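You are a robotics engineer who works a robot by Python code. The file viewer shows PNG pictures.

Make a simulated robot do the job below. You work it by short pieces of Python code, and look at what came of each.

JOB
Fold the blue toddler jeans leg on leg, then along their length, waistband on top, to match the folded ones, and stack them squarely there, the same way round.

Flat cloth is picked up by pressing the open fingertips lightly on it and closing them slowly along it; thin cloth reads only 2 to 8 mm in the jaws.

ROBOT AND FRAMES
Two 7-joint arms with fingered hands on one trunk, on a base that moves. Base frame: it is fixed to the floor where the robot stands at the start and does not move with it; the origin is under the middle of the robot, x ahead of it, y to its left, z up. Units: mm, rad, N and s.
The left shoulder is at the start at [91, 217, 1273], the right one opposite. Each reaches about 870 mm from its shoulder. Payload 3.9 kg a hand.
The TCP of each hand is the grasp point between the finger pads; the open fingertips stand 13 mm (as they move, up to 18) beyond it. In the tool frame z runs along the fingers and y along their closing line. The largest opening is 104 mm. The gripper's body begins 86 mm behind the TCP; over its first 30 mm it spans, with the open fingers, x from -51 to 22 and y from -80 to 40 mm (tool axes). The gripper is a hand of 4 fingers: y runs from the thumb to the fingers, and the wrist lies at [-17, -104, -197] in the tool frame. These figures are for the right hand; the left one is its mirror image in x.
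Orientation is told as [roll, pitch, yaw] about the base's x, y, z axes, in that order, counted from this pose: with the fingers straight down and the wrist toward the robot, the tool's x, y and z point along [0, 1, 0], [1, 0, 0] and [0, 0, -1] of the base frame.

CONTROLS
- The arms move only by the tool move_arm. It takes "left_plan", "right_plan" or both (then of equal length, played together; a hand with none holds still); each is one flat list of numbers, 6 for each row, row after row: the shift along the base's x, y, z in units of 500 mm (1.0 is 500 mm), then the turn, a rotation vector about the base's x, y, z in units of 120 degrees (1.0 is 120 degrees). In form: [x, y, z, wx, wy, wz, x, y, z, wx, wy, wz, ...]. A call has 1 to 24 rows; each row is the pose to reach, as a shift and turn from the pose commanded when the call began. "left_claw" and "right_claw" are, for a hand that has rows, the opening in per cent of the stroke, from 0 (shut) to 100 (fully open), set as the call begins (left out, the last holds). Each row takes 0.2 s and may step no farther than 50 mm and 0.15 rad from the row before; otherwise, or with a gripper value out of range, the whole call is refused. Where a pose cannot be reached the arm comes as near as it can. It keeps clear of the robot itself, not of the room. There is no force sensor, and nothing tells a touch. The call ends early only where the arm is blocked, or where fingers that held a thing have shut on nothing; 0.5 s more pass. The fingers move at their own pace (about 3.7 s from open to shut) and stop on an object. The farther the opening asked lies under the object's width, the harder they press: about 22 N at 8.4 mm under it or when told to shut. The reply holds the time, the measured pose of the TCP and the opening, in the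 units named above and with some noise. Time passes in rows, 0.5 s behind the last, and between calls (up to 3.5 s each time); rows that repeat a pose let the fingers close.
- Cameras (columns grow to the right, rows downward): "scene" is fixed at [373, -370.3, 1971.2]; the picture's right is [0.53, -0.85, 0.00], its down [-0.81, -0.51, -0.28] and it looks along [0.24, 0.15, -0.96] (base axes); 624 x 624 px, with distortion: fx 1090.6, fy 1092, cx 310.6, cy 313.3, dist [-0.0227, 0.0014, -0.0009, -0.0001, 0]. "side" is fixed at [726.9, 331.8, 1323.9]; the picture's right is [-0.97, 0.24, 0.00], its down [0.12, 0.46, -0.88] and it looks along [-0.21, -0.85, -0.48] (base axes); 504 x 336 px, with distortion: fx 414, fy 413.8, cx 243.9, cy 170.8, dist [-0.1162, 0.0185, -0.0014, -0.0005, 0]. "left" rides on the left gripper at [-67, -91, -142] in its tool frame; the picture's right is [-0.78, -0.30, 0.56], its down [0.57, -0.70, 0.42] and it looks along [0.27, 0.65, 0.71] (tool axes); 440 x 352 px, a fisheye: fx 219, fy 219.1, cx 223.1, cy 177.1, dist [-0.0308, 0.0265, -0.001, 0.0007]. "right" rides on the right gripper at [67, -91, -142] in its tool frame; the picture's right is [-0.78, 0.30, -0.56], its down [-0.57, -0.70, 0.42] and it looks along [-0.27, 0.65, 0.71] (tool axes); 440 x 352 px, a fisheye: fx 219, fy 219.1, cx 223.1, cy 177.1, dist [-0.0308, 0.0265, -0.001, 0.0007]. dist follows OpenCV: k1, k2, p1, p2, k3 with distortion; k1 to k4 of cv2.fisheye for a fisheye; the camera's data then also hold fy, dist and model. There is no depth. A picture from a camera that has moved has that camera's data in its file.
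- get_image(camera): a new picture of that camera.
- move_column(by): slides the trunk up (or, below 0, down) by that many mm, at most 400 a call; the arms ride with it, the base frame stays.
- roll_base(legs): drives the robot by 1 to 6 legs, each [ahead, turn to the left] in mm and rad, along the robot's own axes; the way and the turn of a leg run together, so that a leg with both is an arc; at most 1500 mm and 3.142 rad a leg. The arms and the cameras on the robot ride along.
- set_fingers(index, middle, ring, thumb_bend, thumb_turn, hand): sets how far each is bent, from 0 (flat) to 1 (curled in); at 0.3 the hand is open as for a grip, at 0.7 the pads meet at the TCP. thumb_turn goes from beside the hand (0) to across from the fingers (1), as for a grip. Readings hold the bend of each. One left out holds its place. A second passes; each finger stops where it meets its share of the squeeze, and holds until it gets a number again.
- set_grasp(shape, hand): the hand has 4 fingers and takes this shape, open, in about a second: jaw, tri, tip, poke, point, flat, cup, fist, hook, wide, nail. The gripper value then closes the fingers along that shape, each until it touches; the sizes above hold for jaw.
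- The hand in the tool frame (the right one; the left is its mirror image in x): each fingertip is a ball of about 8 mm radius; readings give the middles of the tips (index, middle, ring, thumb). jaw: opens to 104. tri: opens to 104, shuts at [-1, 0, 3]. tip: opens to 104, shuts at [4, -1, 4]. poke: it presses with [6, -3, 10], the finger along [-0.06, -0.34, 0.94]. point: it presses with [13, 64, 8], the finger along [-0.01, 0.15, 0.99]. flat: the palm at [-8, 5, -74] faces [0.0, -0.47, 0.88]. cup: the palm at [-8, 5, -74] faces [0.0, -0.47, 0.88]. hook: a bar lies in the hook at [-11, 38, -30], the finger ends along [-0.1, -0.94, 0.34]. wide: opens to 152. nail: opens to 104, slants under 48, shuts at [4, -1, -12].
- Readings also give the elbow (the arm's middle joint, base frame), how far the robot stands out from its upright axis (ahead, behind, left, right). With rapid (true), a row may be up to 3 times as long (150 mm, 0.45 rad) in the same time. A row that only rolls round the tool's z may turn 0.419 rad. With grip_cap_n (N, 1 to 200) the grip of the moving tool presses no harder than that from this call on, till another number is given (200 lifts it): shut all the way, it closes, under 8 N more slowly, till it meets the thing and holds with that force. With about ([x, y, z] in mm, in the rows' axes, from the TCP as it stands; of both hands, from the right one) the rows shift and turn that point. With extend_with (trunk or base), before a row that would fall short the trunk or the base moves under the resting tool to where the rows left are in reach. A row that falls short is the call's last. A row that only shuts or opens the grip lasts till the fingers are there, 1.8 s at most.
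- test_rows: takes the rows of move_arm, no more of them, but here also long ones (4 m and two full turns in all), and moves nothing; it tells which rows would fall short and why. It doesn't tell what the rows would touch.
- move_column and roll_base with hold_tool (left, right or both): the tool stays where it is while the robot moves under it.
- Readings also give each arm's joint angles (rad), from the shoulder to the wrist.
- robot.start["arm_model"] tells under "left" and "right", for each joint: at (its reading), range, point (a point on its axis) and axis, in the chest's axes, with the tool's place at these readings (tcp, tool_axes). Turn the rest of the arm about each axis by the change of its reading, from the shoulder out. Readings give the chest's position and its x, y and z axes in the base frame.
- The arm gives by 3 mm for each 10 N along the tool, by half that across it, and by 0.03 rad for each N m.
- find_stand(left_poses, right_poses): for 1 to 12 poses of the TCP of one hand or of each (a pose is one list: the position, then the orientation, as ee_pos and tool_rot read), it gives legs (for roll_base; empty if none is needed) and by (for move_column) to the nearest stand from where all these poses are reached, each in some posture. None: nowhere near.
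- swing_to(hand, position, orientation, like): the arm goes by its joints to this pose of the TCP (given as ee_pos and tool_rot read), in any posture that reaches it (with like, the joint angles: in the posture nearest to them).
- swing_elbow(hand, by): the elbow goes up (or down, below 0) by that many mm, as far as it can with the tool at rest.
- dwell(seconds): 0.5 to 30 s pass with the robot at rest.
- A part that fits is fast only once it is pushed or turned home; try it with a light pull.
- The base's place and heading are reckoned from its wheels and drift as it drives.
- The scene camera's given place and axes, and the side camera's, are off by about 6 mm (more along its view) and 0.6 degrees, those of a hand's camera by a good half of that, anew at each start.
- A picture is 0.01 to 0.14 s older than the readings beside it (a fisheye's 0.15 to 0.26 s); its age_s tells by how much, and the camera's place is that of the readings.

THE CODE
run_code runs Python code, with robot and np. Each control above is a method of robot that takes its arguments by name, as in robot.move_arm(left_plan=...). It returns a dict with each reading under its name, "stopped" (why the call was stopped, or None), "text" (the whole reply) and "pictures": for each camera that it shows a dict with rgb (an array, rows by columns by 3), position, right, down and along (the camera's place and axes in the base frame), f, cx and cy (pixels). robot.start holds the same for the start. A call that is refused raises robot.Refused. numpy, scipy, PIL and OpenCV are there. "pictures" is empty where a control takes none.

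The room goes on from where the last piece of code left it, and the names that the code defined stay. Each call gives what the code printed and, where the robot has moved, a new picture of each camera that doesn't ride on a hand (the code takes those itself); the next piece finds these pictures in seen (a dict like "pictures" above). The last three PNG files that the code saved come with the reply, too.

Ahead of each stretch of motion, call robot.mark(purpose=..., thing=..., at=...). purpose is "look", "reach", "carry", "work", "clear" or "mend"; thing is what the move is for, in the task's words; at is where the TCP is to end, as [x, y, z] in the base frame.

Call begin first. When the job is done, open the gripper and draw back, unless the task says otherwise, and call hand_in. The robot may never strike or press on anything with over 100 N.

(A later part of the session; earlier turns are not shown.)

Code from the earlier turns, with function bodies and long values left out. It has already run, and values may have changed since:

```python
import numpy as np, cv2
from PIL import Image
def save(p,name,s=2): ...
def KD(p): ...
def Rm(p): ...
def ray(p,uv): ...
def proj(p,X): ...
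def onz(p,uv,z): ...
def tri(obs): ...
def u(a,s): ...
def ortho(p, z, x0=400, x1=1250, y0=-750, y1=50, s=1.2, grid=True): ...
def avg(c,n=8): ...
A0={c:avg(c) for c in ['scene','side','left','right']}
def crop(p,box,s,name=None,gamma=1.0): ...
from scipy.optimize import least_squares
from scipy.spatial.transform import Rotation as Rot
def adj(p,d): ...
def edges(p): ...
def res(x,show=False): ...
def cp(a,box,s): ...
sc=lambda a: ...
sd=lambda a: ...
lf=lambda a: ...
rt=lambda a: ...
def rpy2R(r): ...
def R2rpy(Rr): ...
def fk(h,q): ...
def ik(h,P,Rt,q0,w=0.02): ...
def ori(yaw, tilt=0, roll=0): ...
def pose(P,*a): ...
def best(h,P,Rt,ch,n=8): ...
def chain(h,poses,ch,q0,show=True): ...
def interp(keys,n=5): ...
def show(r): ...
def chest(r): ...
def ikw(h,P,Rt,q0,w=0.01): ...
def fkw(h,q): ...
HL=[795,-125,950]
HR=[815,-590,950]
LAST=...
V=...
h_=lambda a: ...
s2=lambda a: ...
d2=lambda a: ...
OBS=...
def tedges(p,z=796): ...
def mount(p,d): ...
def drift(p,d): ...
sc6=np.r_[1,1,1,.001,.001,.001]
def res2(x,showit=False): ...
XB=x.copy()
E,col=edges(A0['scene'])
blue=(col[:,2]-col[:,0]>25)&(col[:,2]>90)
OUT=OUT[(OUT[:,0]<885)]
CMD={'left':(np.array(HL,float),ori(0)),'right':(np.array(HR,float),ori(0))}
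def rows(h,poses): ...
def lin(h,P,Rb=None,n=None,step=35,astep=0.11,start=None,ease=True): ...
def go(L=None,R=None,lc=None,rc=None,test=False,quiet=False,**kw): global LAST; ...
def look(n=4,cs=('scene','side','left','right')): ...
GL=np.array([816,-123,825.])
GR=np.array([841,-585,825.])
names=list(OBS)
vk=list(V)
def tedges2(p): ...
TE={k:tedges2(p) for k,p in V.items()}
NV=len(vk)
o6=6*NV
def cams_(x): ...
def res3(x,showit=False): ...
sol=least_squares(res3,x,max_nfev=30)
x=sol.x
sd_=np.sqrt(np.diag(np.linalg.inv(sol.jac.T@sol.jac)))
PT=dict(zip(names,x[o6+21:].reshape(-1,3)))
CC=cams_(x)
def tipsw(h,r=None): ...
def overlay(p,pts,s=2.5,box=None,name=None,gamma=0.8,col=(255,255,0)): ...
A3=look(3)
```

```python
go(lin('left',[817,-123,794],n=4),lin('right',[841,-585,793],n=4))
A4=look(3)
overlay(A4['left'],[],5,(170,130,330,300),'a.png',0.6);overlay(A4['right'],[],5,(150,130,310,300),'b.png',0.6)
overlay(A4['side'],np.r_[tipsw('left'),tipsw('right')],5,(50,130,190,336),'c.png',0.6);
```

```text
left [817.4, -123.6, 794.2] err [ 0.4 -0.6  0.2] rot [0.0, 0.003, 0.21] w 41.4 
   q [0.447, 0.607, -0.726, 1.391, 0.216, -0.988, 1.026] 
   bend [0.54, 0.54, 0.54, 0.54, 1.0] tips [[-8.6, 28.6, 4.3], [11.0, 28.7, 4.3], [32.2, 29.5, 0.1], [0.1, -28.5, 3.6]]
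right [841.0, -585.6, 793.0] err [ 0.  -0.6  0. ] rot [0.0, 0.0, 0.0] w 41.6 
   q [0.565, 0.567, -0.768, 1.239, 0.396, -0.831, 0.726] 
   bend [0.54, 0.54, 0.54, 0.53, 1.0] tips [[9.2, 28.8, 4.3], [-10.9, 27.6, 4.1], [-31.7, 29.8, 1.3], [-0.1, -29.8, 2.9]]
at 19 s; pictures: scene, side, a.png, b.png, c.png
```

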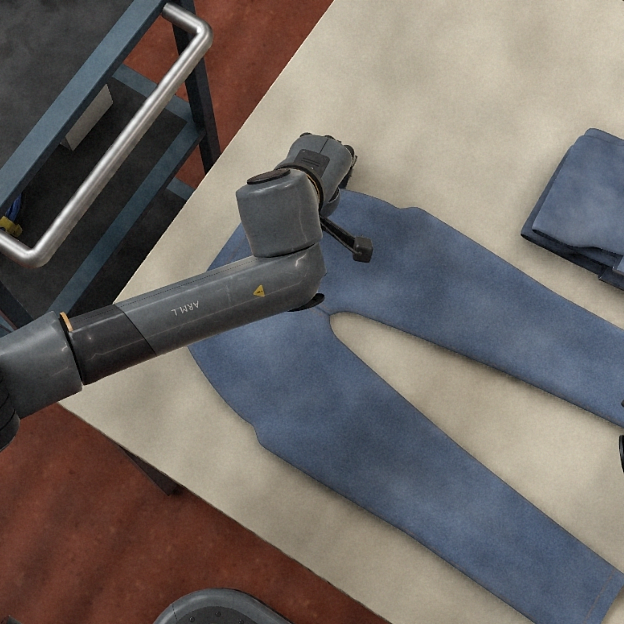

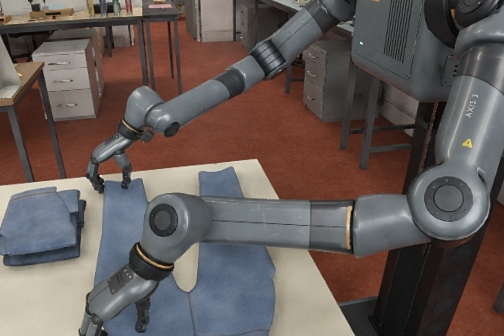

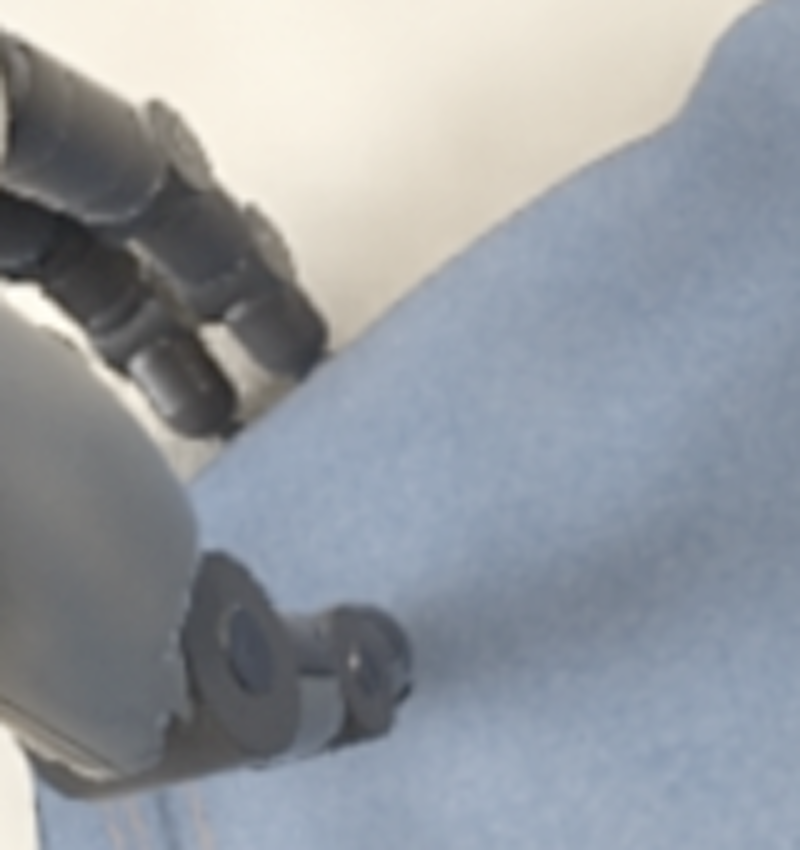

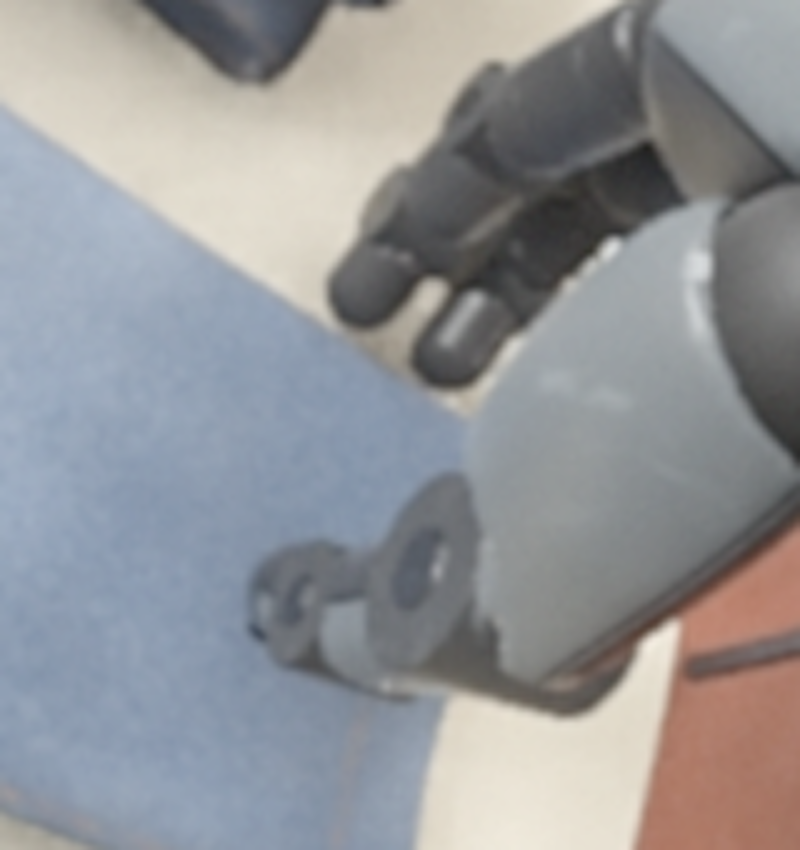

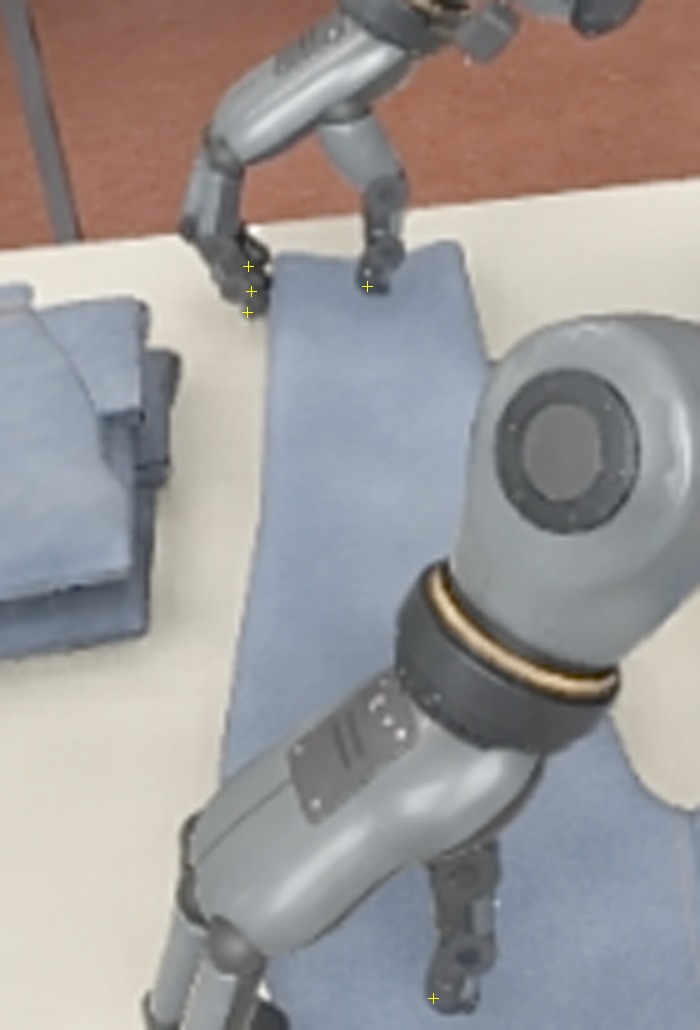

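```python
go(lin('left',[817,-123,791.5],n=1),lin('right',[841,-585,790],n=1))
A4=look(3,('left','right'))
overlay(A4['left'],[],5,(170,130,330,300),'a.png',0.6);overlay(A4['right'],[],5,(150,130,310,300),'b.png',0.6);
```

```text
left [817.1, -123.5, 793.2] err [ 0.1 -0.5  1.7] rot [0.0, 0.003, 0.21] w 41.6 
   q [0.447, 0.606, -0.726, 1.384, 0.215, -0.983, 1.026] 
   bend [0.54, 0.54, 0.54, 0.53, 1.0] tips [[-8.6, 28.6, 4.3], [11.0, 28.7, 4.3], [32.2, 29.5, 0.1], [0.1, -28.5, 3.6]]
right [841.0, -585.7, 791.0] err [ 0.  -0.7  1. ] rot [0.0, -0.002, -0.002] w 41.6 
   q [0.567, 0.562, -0.77, 1.229, 0.394, -0.824, 0.726] 
   bend [0.54, 0.54, 0.54, 0.53, 1.0] tips [[9.2, 28.8, 4.3], [-10.9, 27.6, 4.1], [-31.7, 29.8, 1.3], [-0.1, -29.8, 2.9]]
at 20 s; pictures: scene, side, a.png, b.png
```

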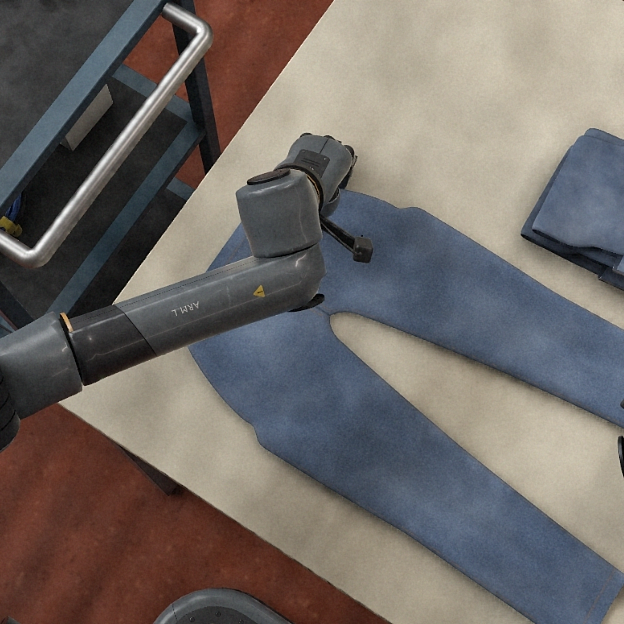

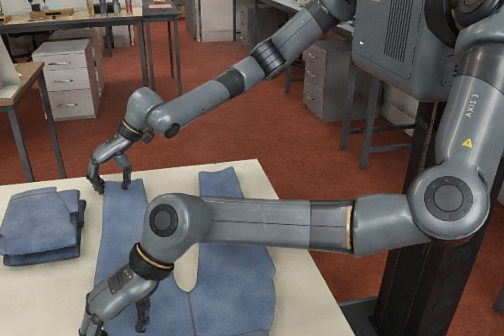

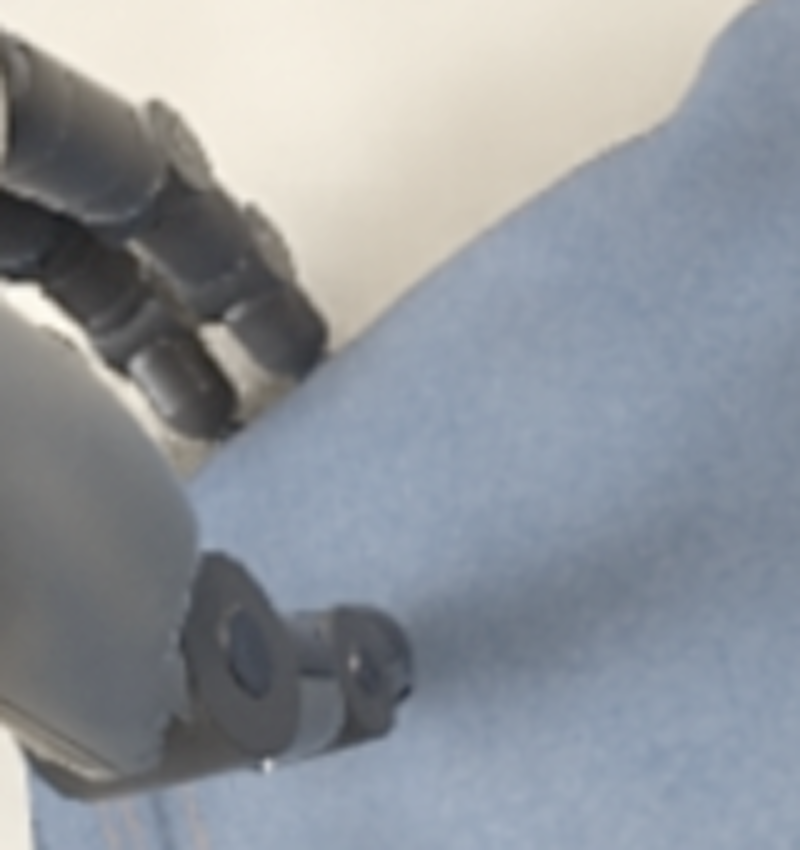

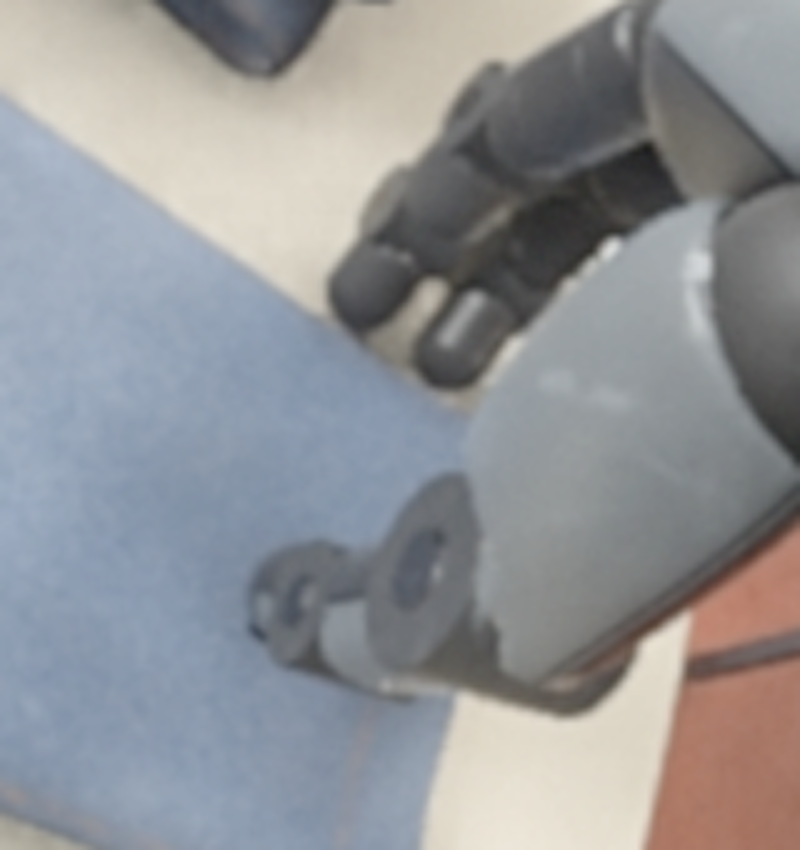

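```python
robot.mark(purpose='work',thing='far leg of the blue toddler jeans: pinch and fold it on the near leg',at=[575,-120,805])
go([CMD['left']]*8,[CMD['right']]*8,lc=0,rc=0)
def three(A,bl=(150,100,400,340),br=(60,100,310,340),bs=(50,130,300,336)):
    overlay(A['left'],[],3.5,bl,'a.png',0.7);overlay(A['right'],[],3.5,br,'b.png',0.7);overlay(A['side'],[],4,bs,'c.png',0.7)
A5=look(3); three(A5)
```

```text
left [817.4, -124.9, 794.2] err [ 0.4 -1.9  2.7] rot [-0.003, 0.002, 0.21] w 0.0 
   q [0.449, 0.604, -0.726, 1.386, 0.215, -0.984, 1.026] 
   bend [0.7, 0.71, 0.72, 0.67, 1.0] tips [[-7.0, 1.6, 4.2], [11.1, 1.7, 4.4], [29.3, 1.1, 0.5], [1.2, -13.2, 2.8]]
right [840.4, -584.8, 791.5] err [-0.6  0.2  1.5] rot [0.0, -0.002, -0.002] w 0.0 
   q [0.565, 0.562, -0.768, 1.23, 0.394, -0.826, 0.726] 
   bend [0.69, 0.71, 0.72, 0.69, 1.0] tips [[6.6, 4.6, 5.1], [-11.0, 3.0, 4.8], [-29.4, 0.8, 0.0], [0.5, -11.5, 3.4]]
at 24 s; pictures: scene, side, a.png, b.png, c.png
```

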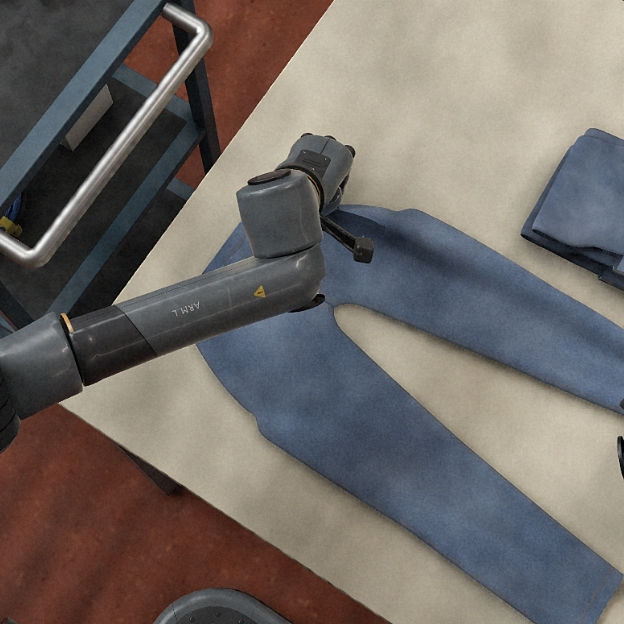

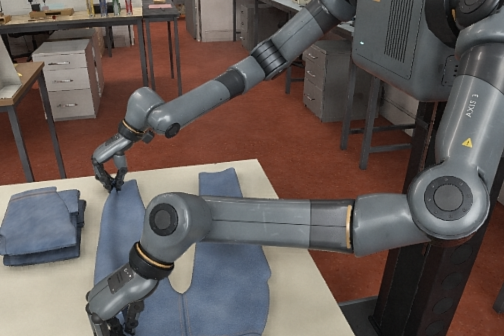

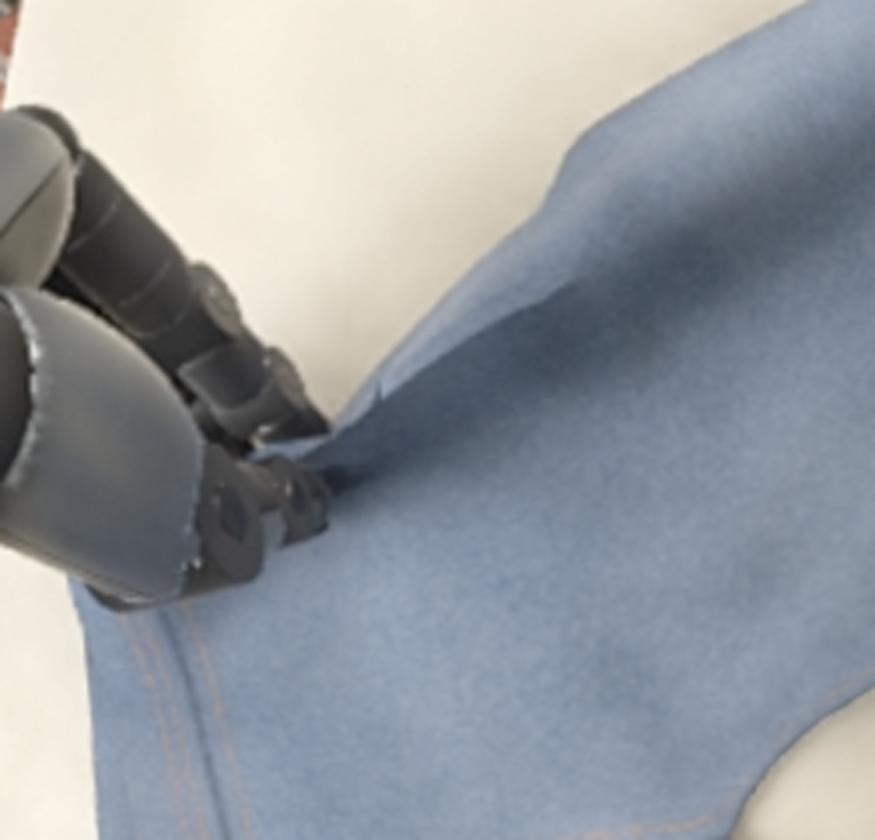

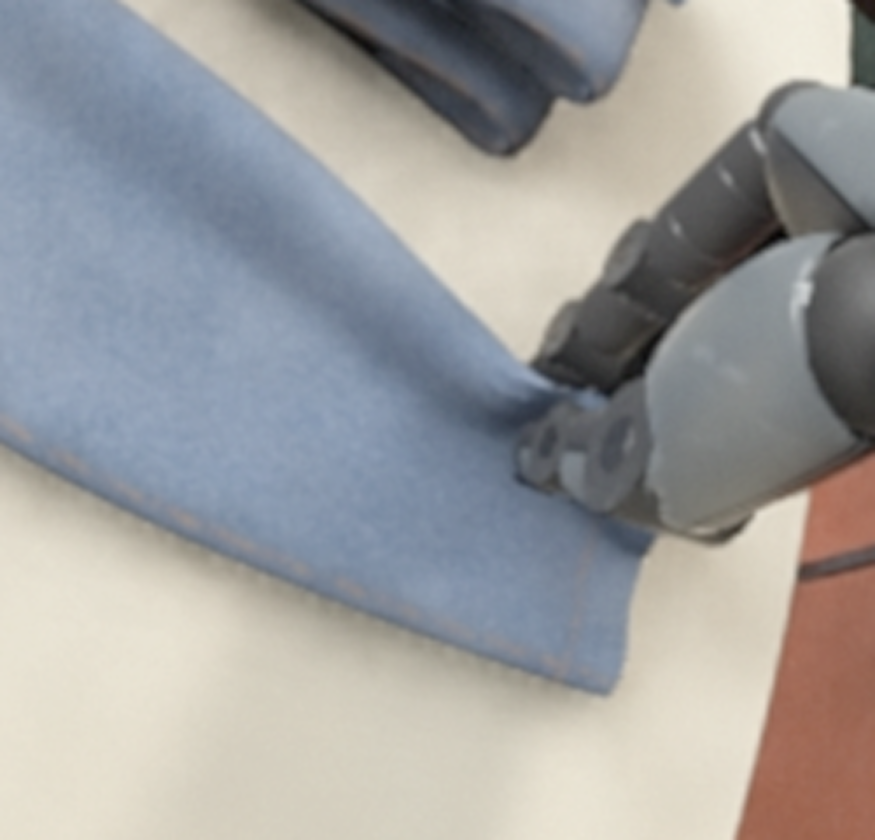

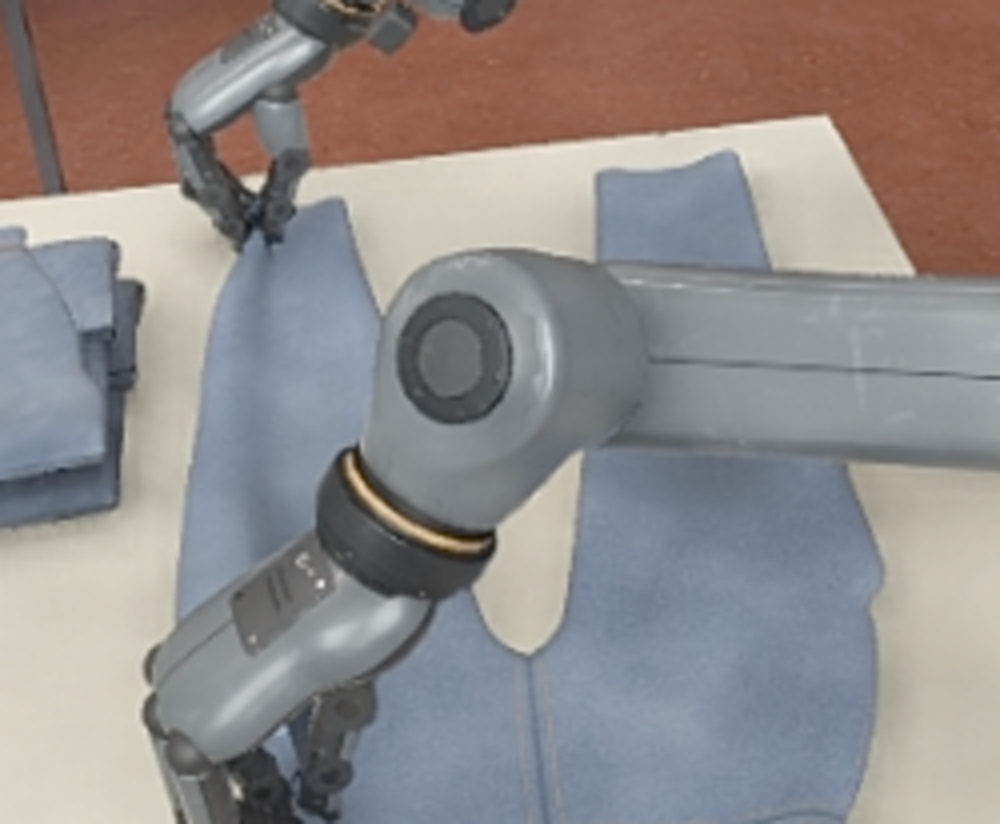

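```python
def topview(A,cs=('scene','side'),z=788,box=(470,900,-680,-20),s=1.5):
    for c,n in zip(cs,'abc'): Image.fromarray(ortho(A[c],z,*box,s=s)).save(n+'.png')
topview(A5)
def outline(p,z,xr=(470,885)):
    E,col=edges(p); blue=(col[:,2]-col[:,0]>22)&(col[:,2]>80); O=onz(p,E[blue],z)[:,:2]; return O[(O[:,0]<xr[1])&(O[:,0]>xr[0])]
O=outline(A5['scene'],790)
for y in [-100,-110,-125,-140,-160,-190,-220,-300,-400,-480,-540,-580]:
    q=np.sort(O[abs(O[:,1]-y)<0.8][:,0]); print(y,q[np.r_[True,np.diff(q)>5]].round(1) if len(q) else None)
```

```text
-100 None
-110 [577.4]
-125 None
-140 None
-160 None
-190 None
-220 [860.7]
-300 [670.8 864.2]
-400 [861.1]
-480 [637.1 859.8]
-540 None
-580 None
at 24 s; pictures: a.png, b.png
```

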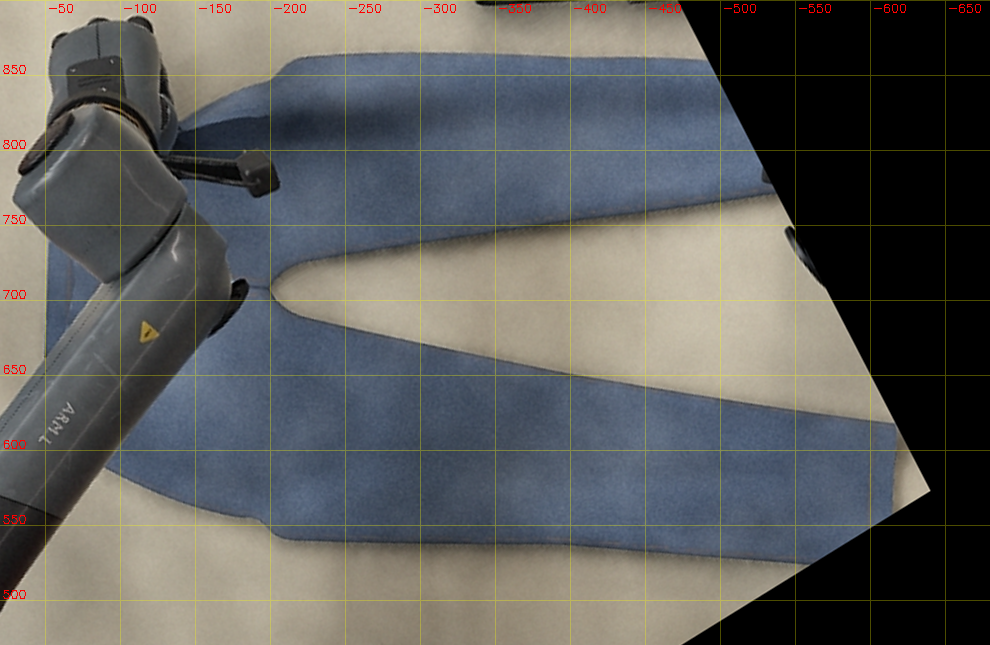

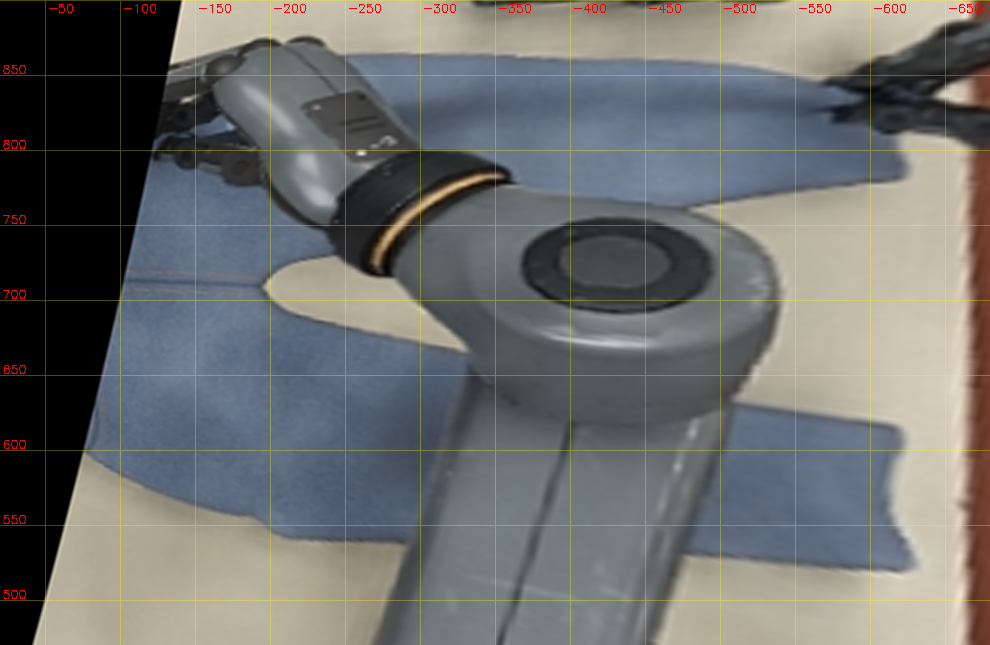

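```python
def arc(P0,P1,H,n,o0,o1,pw=1.0):
    P0=np.array(P0,float);P1=np.array(P1,float);out=[]
    for k in range(1,n+1):
        t=k/n; s=0.6*t+0.4*(3*t*t-2*t**3); a=np.pi*s
        P=P0+(P1-P0)*(1-np.cos(a))/2; P[2]+=H*np.sin(a)
        w=s**pw; out.append((P,ori(*(np.array(o0)*(1-w)+np.array(o1)*w))))
    return out
AL=arc([817,-123,791.5],[621,-118,806],82,24,(12,0),(-14,28))
AR=arc([841,-585,790],[562,-580,806],118,24,(0,0),(-4,28))
go(AL,AR,test=True)
r=go(AL[:12],AR[:12])
A6=look(3); three(A6,(100,60,440,352),(0,60,340,352),(50,80,330,336))
```

```text
every row is in reach
left fingertips at the last pose, as now bent (base frame): [[623.0, -126.0, 803.0], [627.0, -108.0, 803.0], [629.0, -90.0, 806.0], [611.0, -115.0, 797.0]]
right fingertips at the last pose, as now bent (base frame): [[569.0, -573.0, 804.0], [566.0, -591.0, 803.0], [561.0, -609.0, 806.0], [554.0, -578.0, 798.0]]
left [718.5, -121.6, 881.1] err [-0.5 -1.1  0.4] rot [-0.005, -0.243, -0.018] w 0.0 
   q [0.04, 0.922, -0.611, 2.025, -0.007, -0.874, 1.072] 
   bend [0.7, 0.71, 0.72, 0.67, 1.0] tips [[-7.0, 1.6, 4.2], [11.1, 1.7, 4.4], [28.9, 0.1, -0.6], [-0.2, -12.1, 2.8]]
right [700.5, -582.7, 916.2] err [-1.  -0.2  0.2] rot [0.0, -0.248, -0.035] w 0.0 
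   q [0.052, 0.867, -0.59, 2.131, -0.005, -1.023, 1.023] 
   bend [0.69, 0.71, 0.72, 0.7, 1.0] tips [[6.6, 4.6, 5.1], [-11.5, 2.6, 6.1], [-29.4, 0.8, 0.0], [0.9, -10.6, 3.2]]
at 27 s; pictures: scene, side, a.png, b.png, c.png
```

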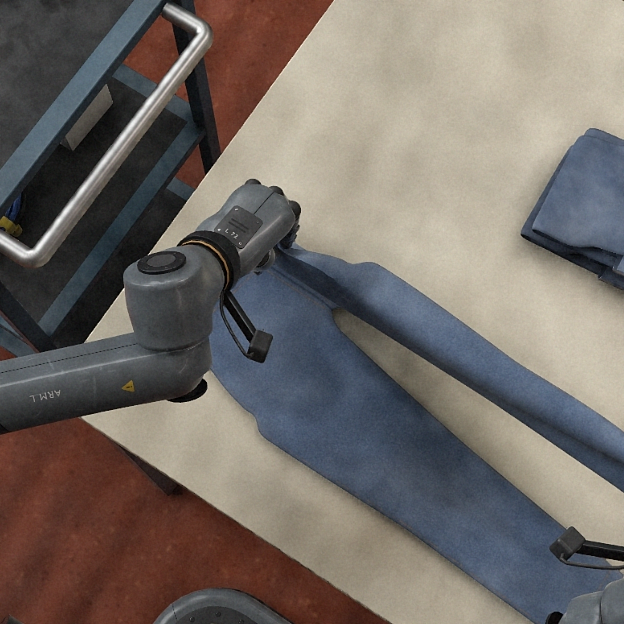

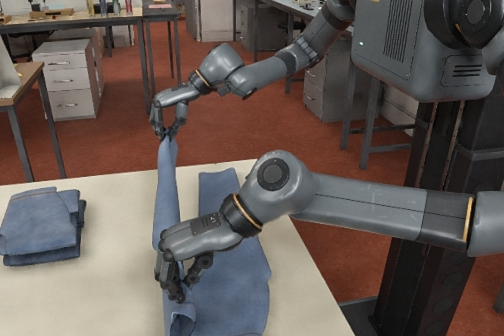

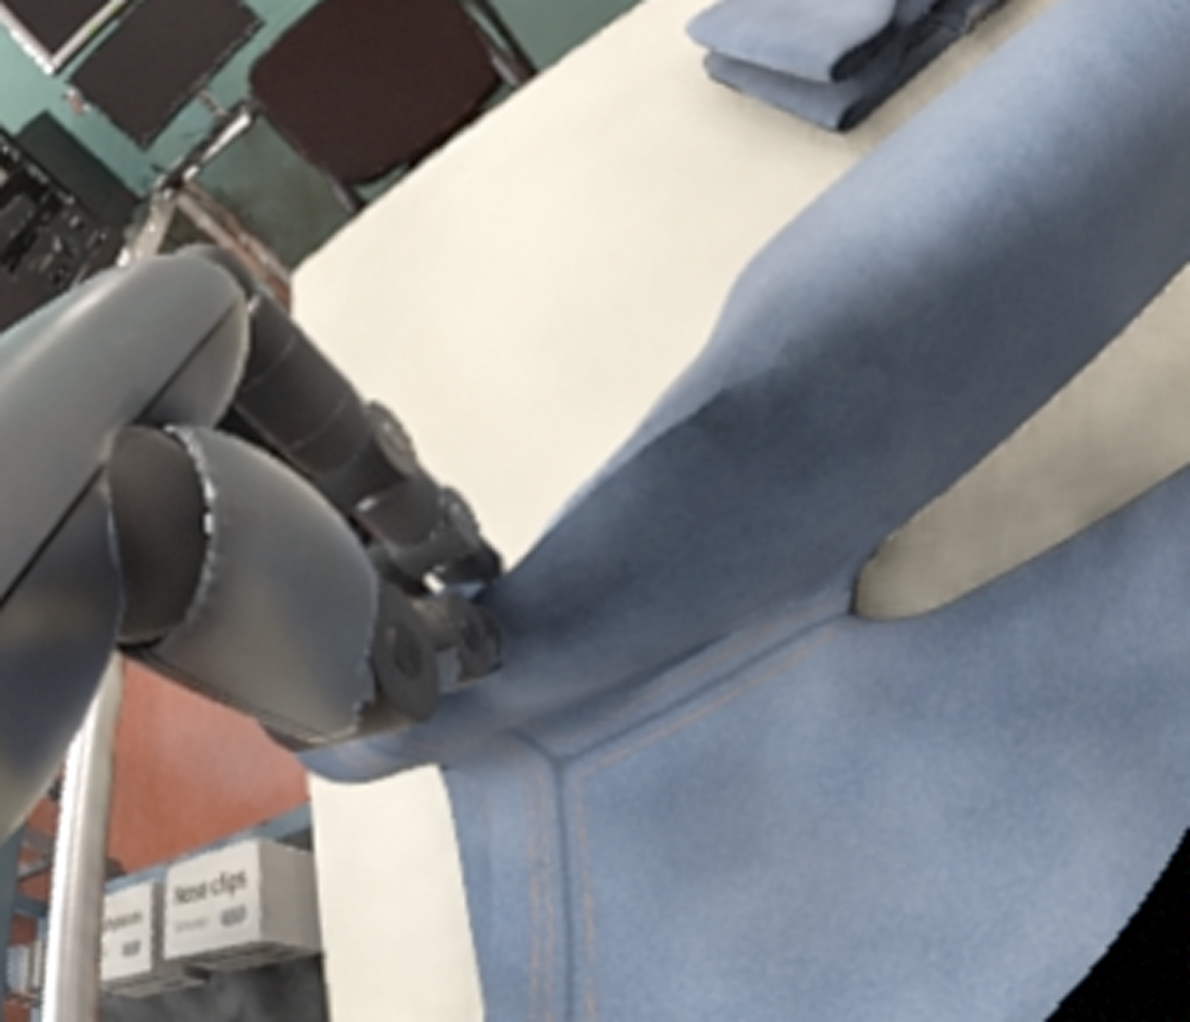

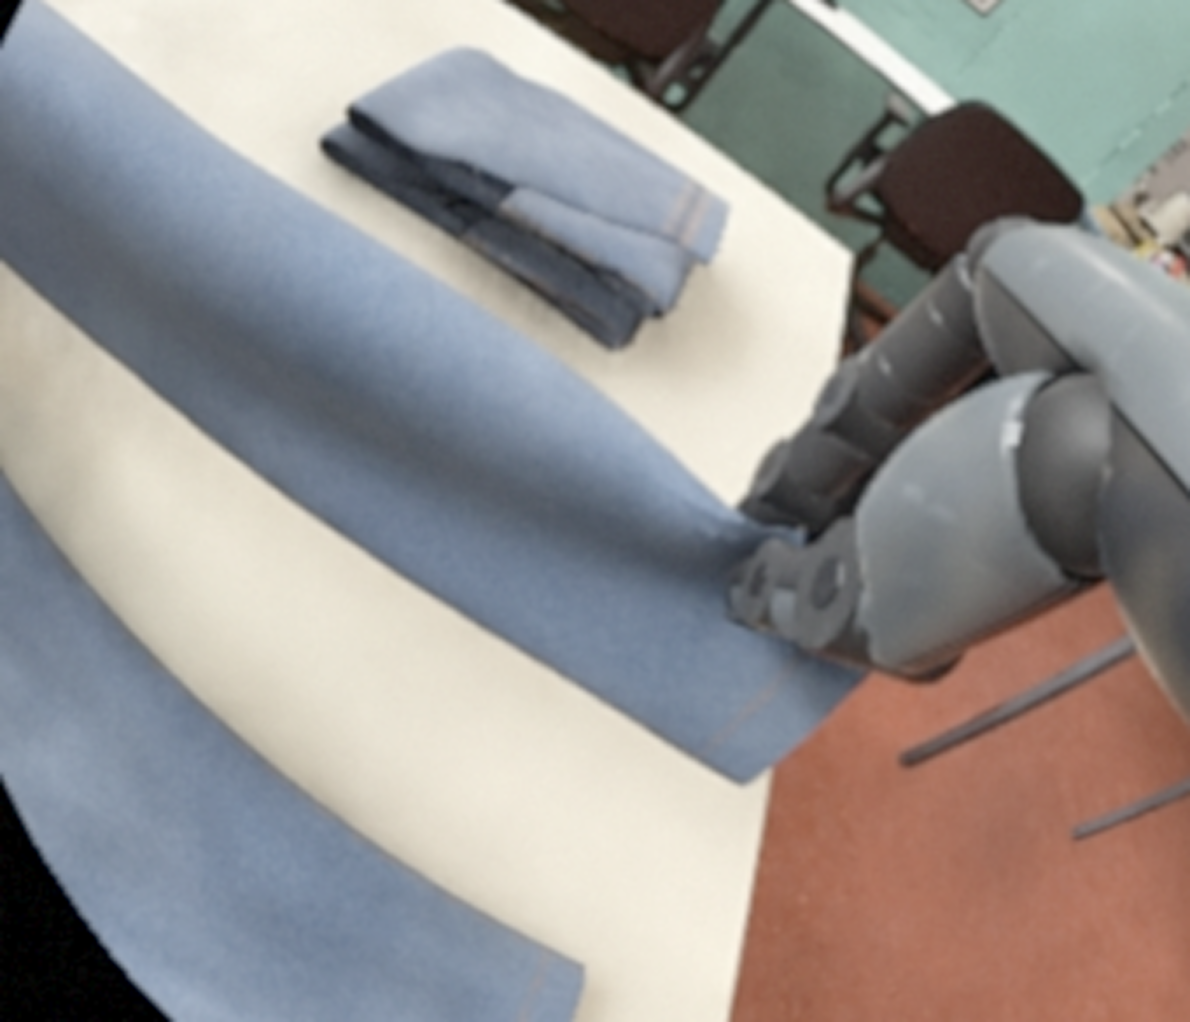

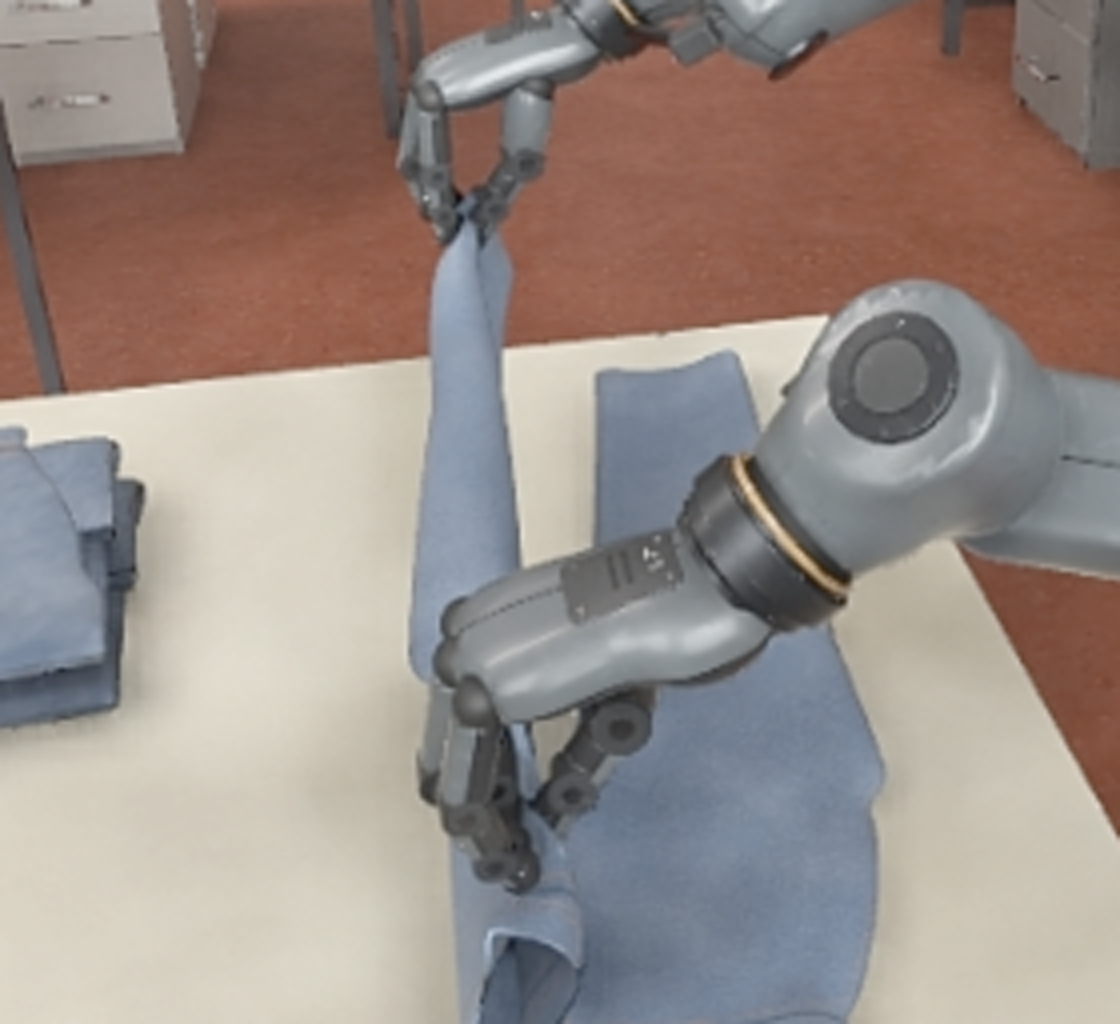

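```python
from scipy.interpolate import PchipInterpolator, CubicSpline
def spl(h,keys,n,start_o):
    # keys: list of (P,(yaw,tilt[,roll])), equally spaced in time
    K=np.array([np.r_[CMD[h][0],(list(start_o)+[0])[:3]]]+[np.r_[P,(list(o)+[0])[:3]] for P,o in keys],float)
    f=PchipInterpolator(np.linspace(0,1,len(K)),K,axis=0)
    return [(v[:3],ori(*v[3:])) for v in f(np.linspace(0,1,n+1)[1:])]
L=spl('left',[([697,-120,878],(-4,18)),([672,-119,866],(-7,23)),([650,-119,848],(-10,27)),([634,-118,829],(-12,30)),([624,-118,814],(-13,32))],15,(-1,14))
R=spl('right',[([668,-582,893],(-2,18)),([637,-581,860],(-3,23)),([608,-581,840],(-3,27)),([582,-580,827],(-4,30)),([565,-580,814],(-4,32))],15,(-2,14))
go(L,R,test=True); go(L,R)
A7=look(3); three(A7,(100,60,440,352),(0,60,340,352),(130,110,380,336))
```

```text
every row is in reach
left fingertips at the last pose, as now bent (base frame): [[626.0, -126.0, 812.0], [630.0, -108.0, 812.0], [631.0, -90.0, 814.0], [616.0, -116.0, 805.0]]
right fingertips at the last pose, as now bent (base frame): [[572.0, -573.0, 812.0], [570.0, -591.0, 811.0], [564.0, -609.0, 815.0], [558.0, -579.0, 806.0]]
left [624.4, -118.6, 813.4] err [ 0.4 -0.6 -0.6] rot [0.002, -0.56, -0.229] w 0.0 
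   q [-0.527, 0.466, -0.276, 1.85, -0.782, -0.024, 1.093] 
   bend [0.7, 0.71, 0.72, 0.68, 1.0] tips [[-7.2, 2.7, 5.2], [11.1, 1.7, 4.4], [28.9, 0.1, -0.6], [-0.2, -12.1, 2.8]]
right [564.4, -579.7, 813.1] err [-0.6  0.3 -0.9] rot [0.003, -0.551, -0.073] w 0.0 
   q [-0.614, 0.564, -0.447, 1.932, -1.391, -0.44, 1.81] 
   bend [0.69, 0.7, 0.72, 0.7, 1.0] tips [[7.9, 6.2, 4.9], [-11.5, 2.6, 6.1], [-29.4, 0.8, 0.0], [0.9, -10.6, 3.2]]
at 31 s; pictures: scene, side, a.png, b.png, c.png
```

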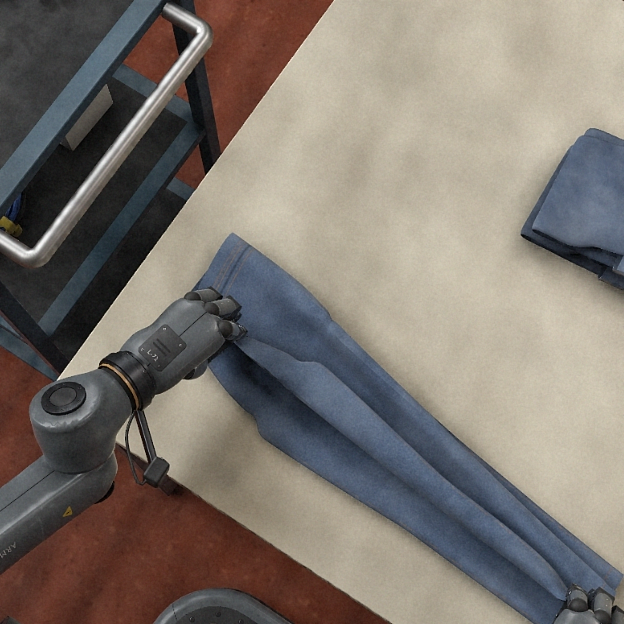

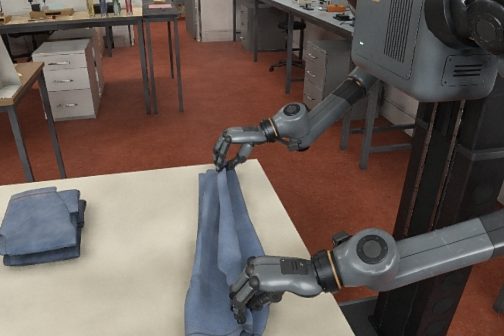

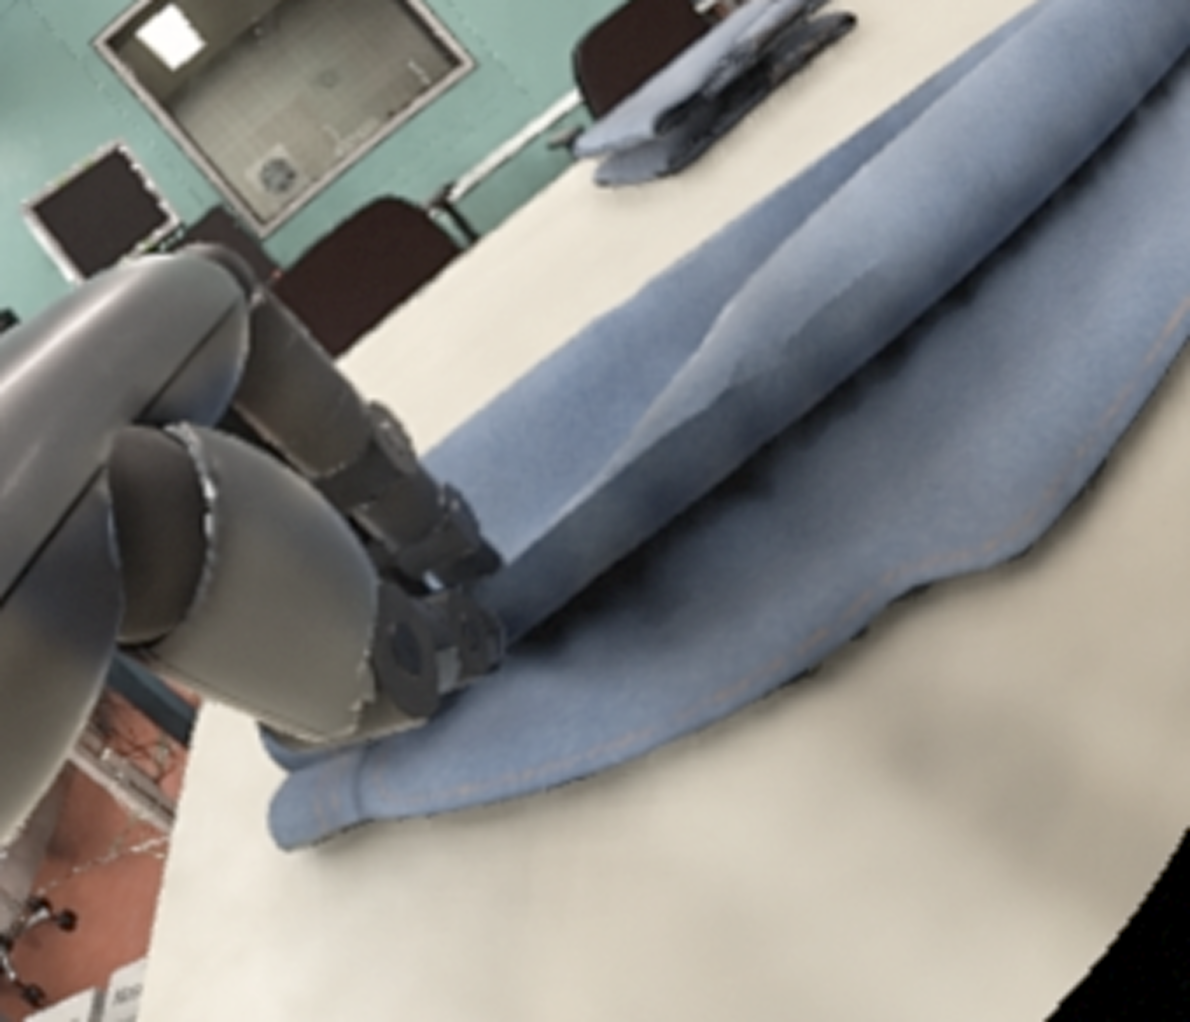

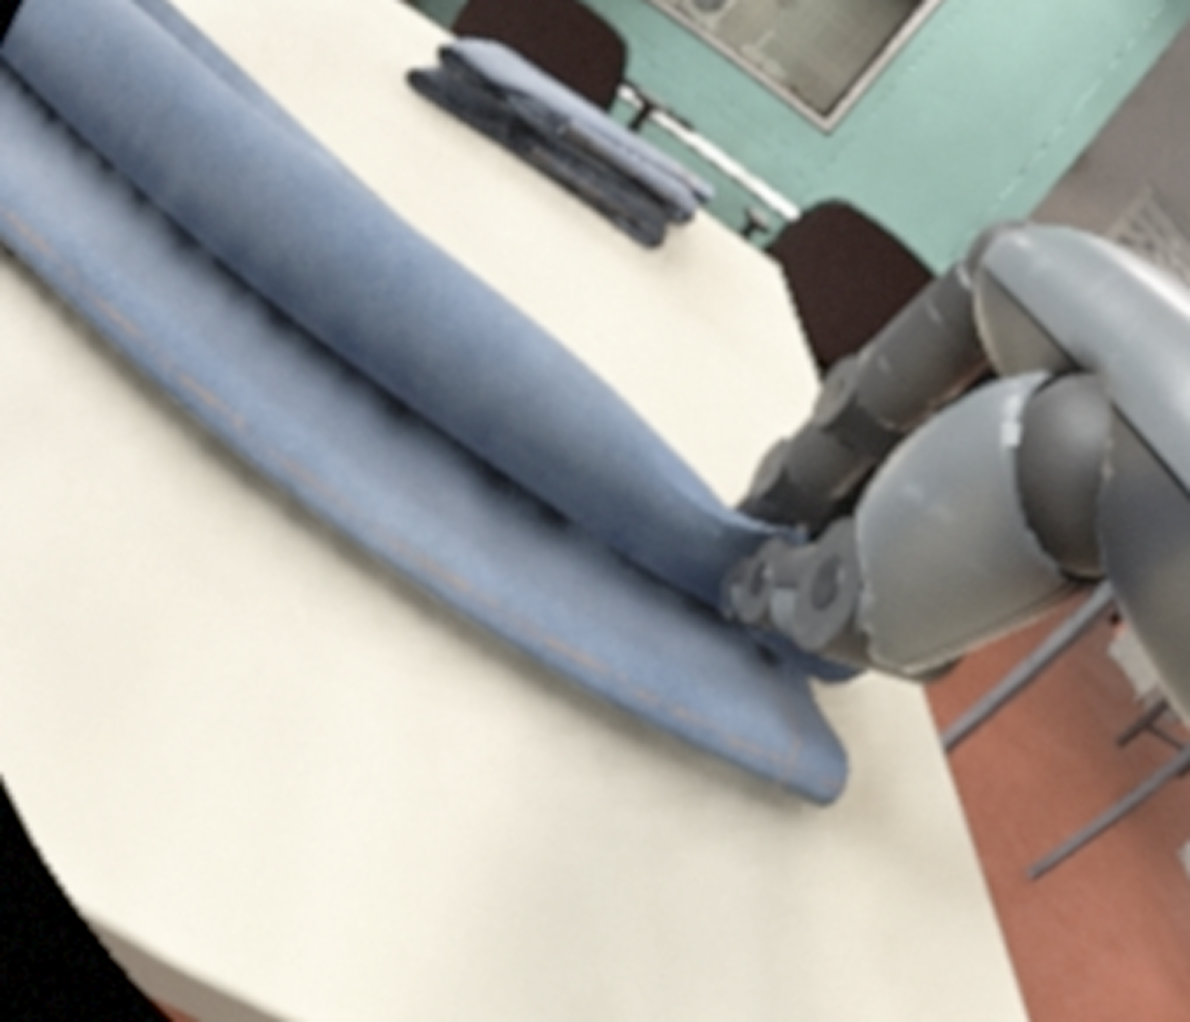

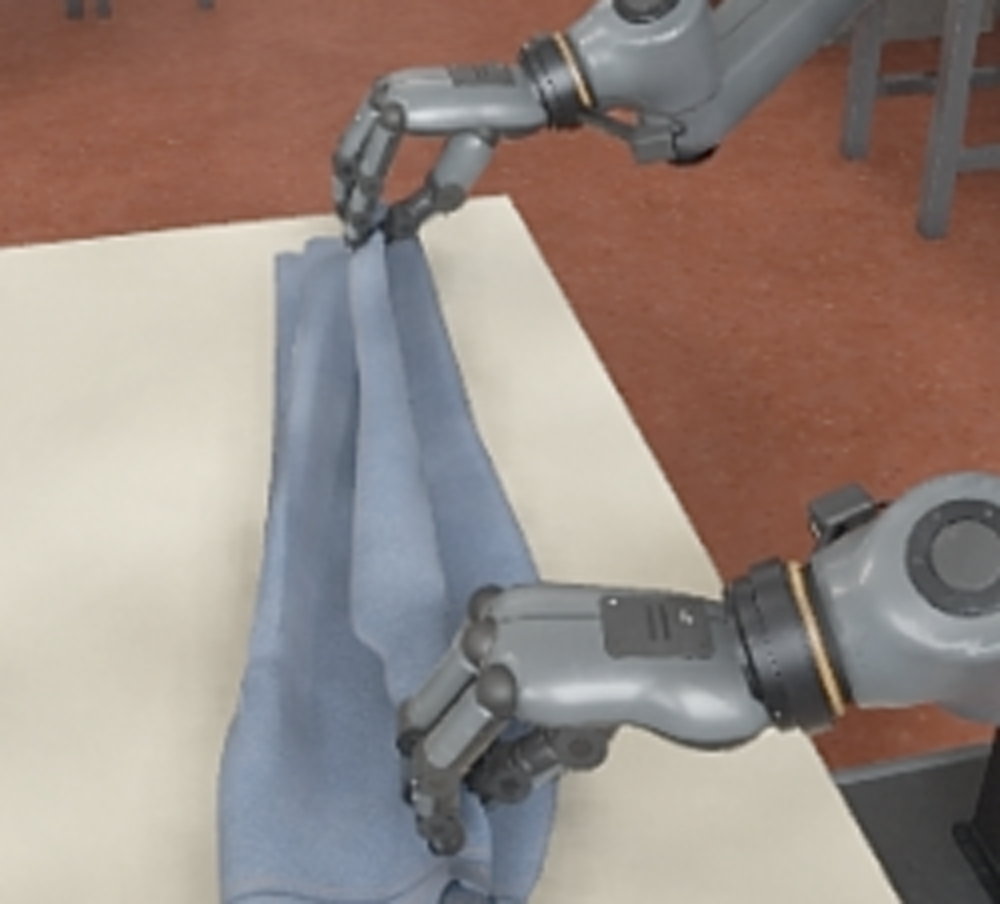

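```python
topview(A7,z=793,box=(480,780,-680,-20),s=1.8)
```

```text
at 31 s; pictures: a.png, b.png
```

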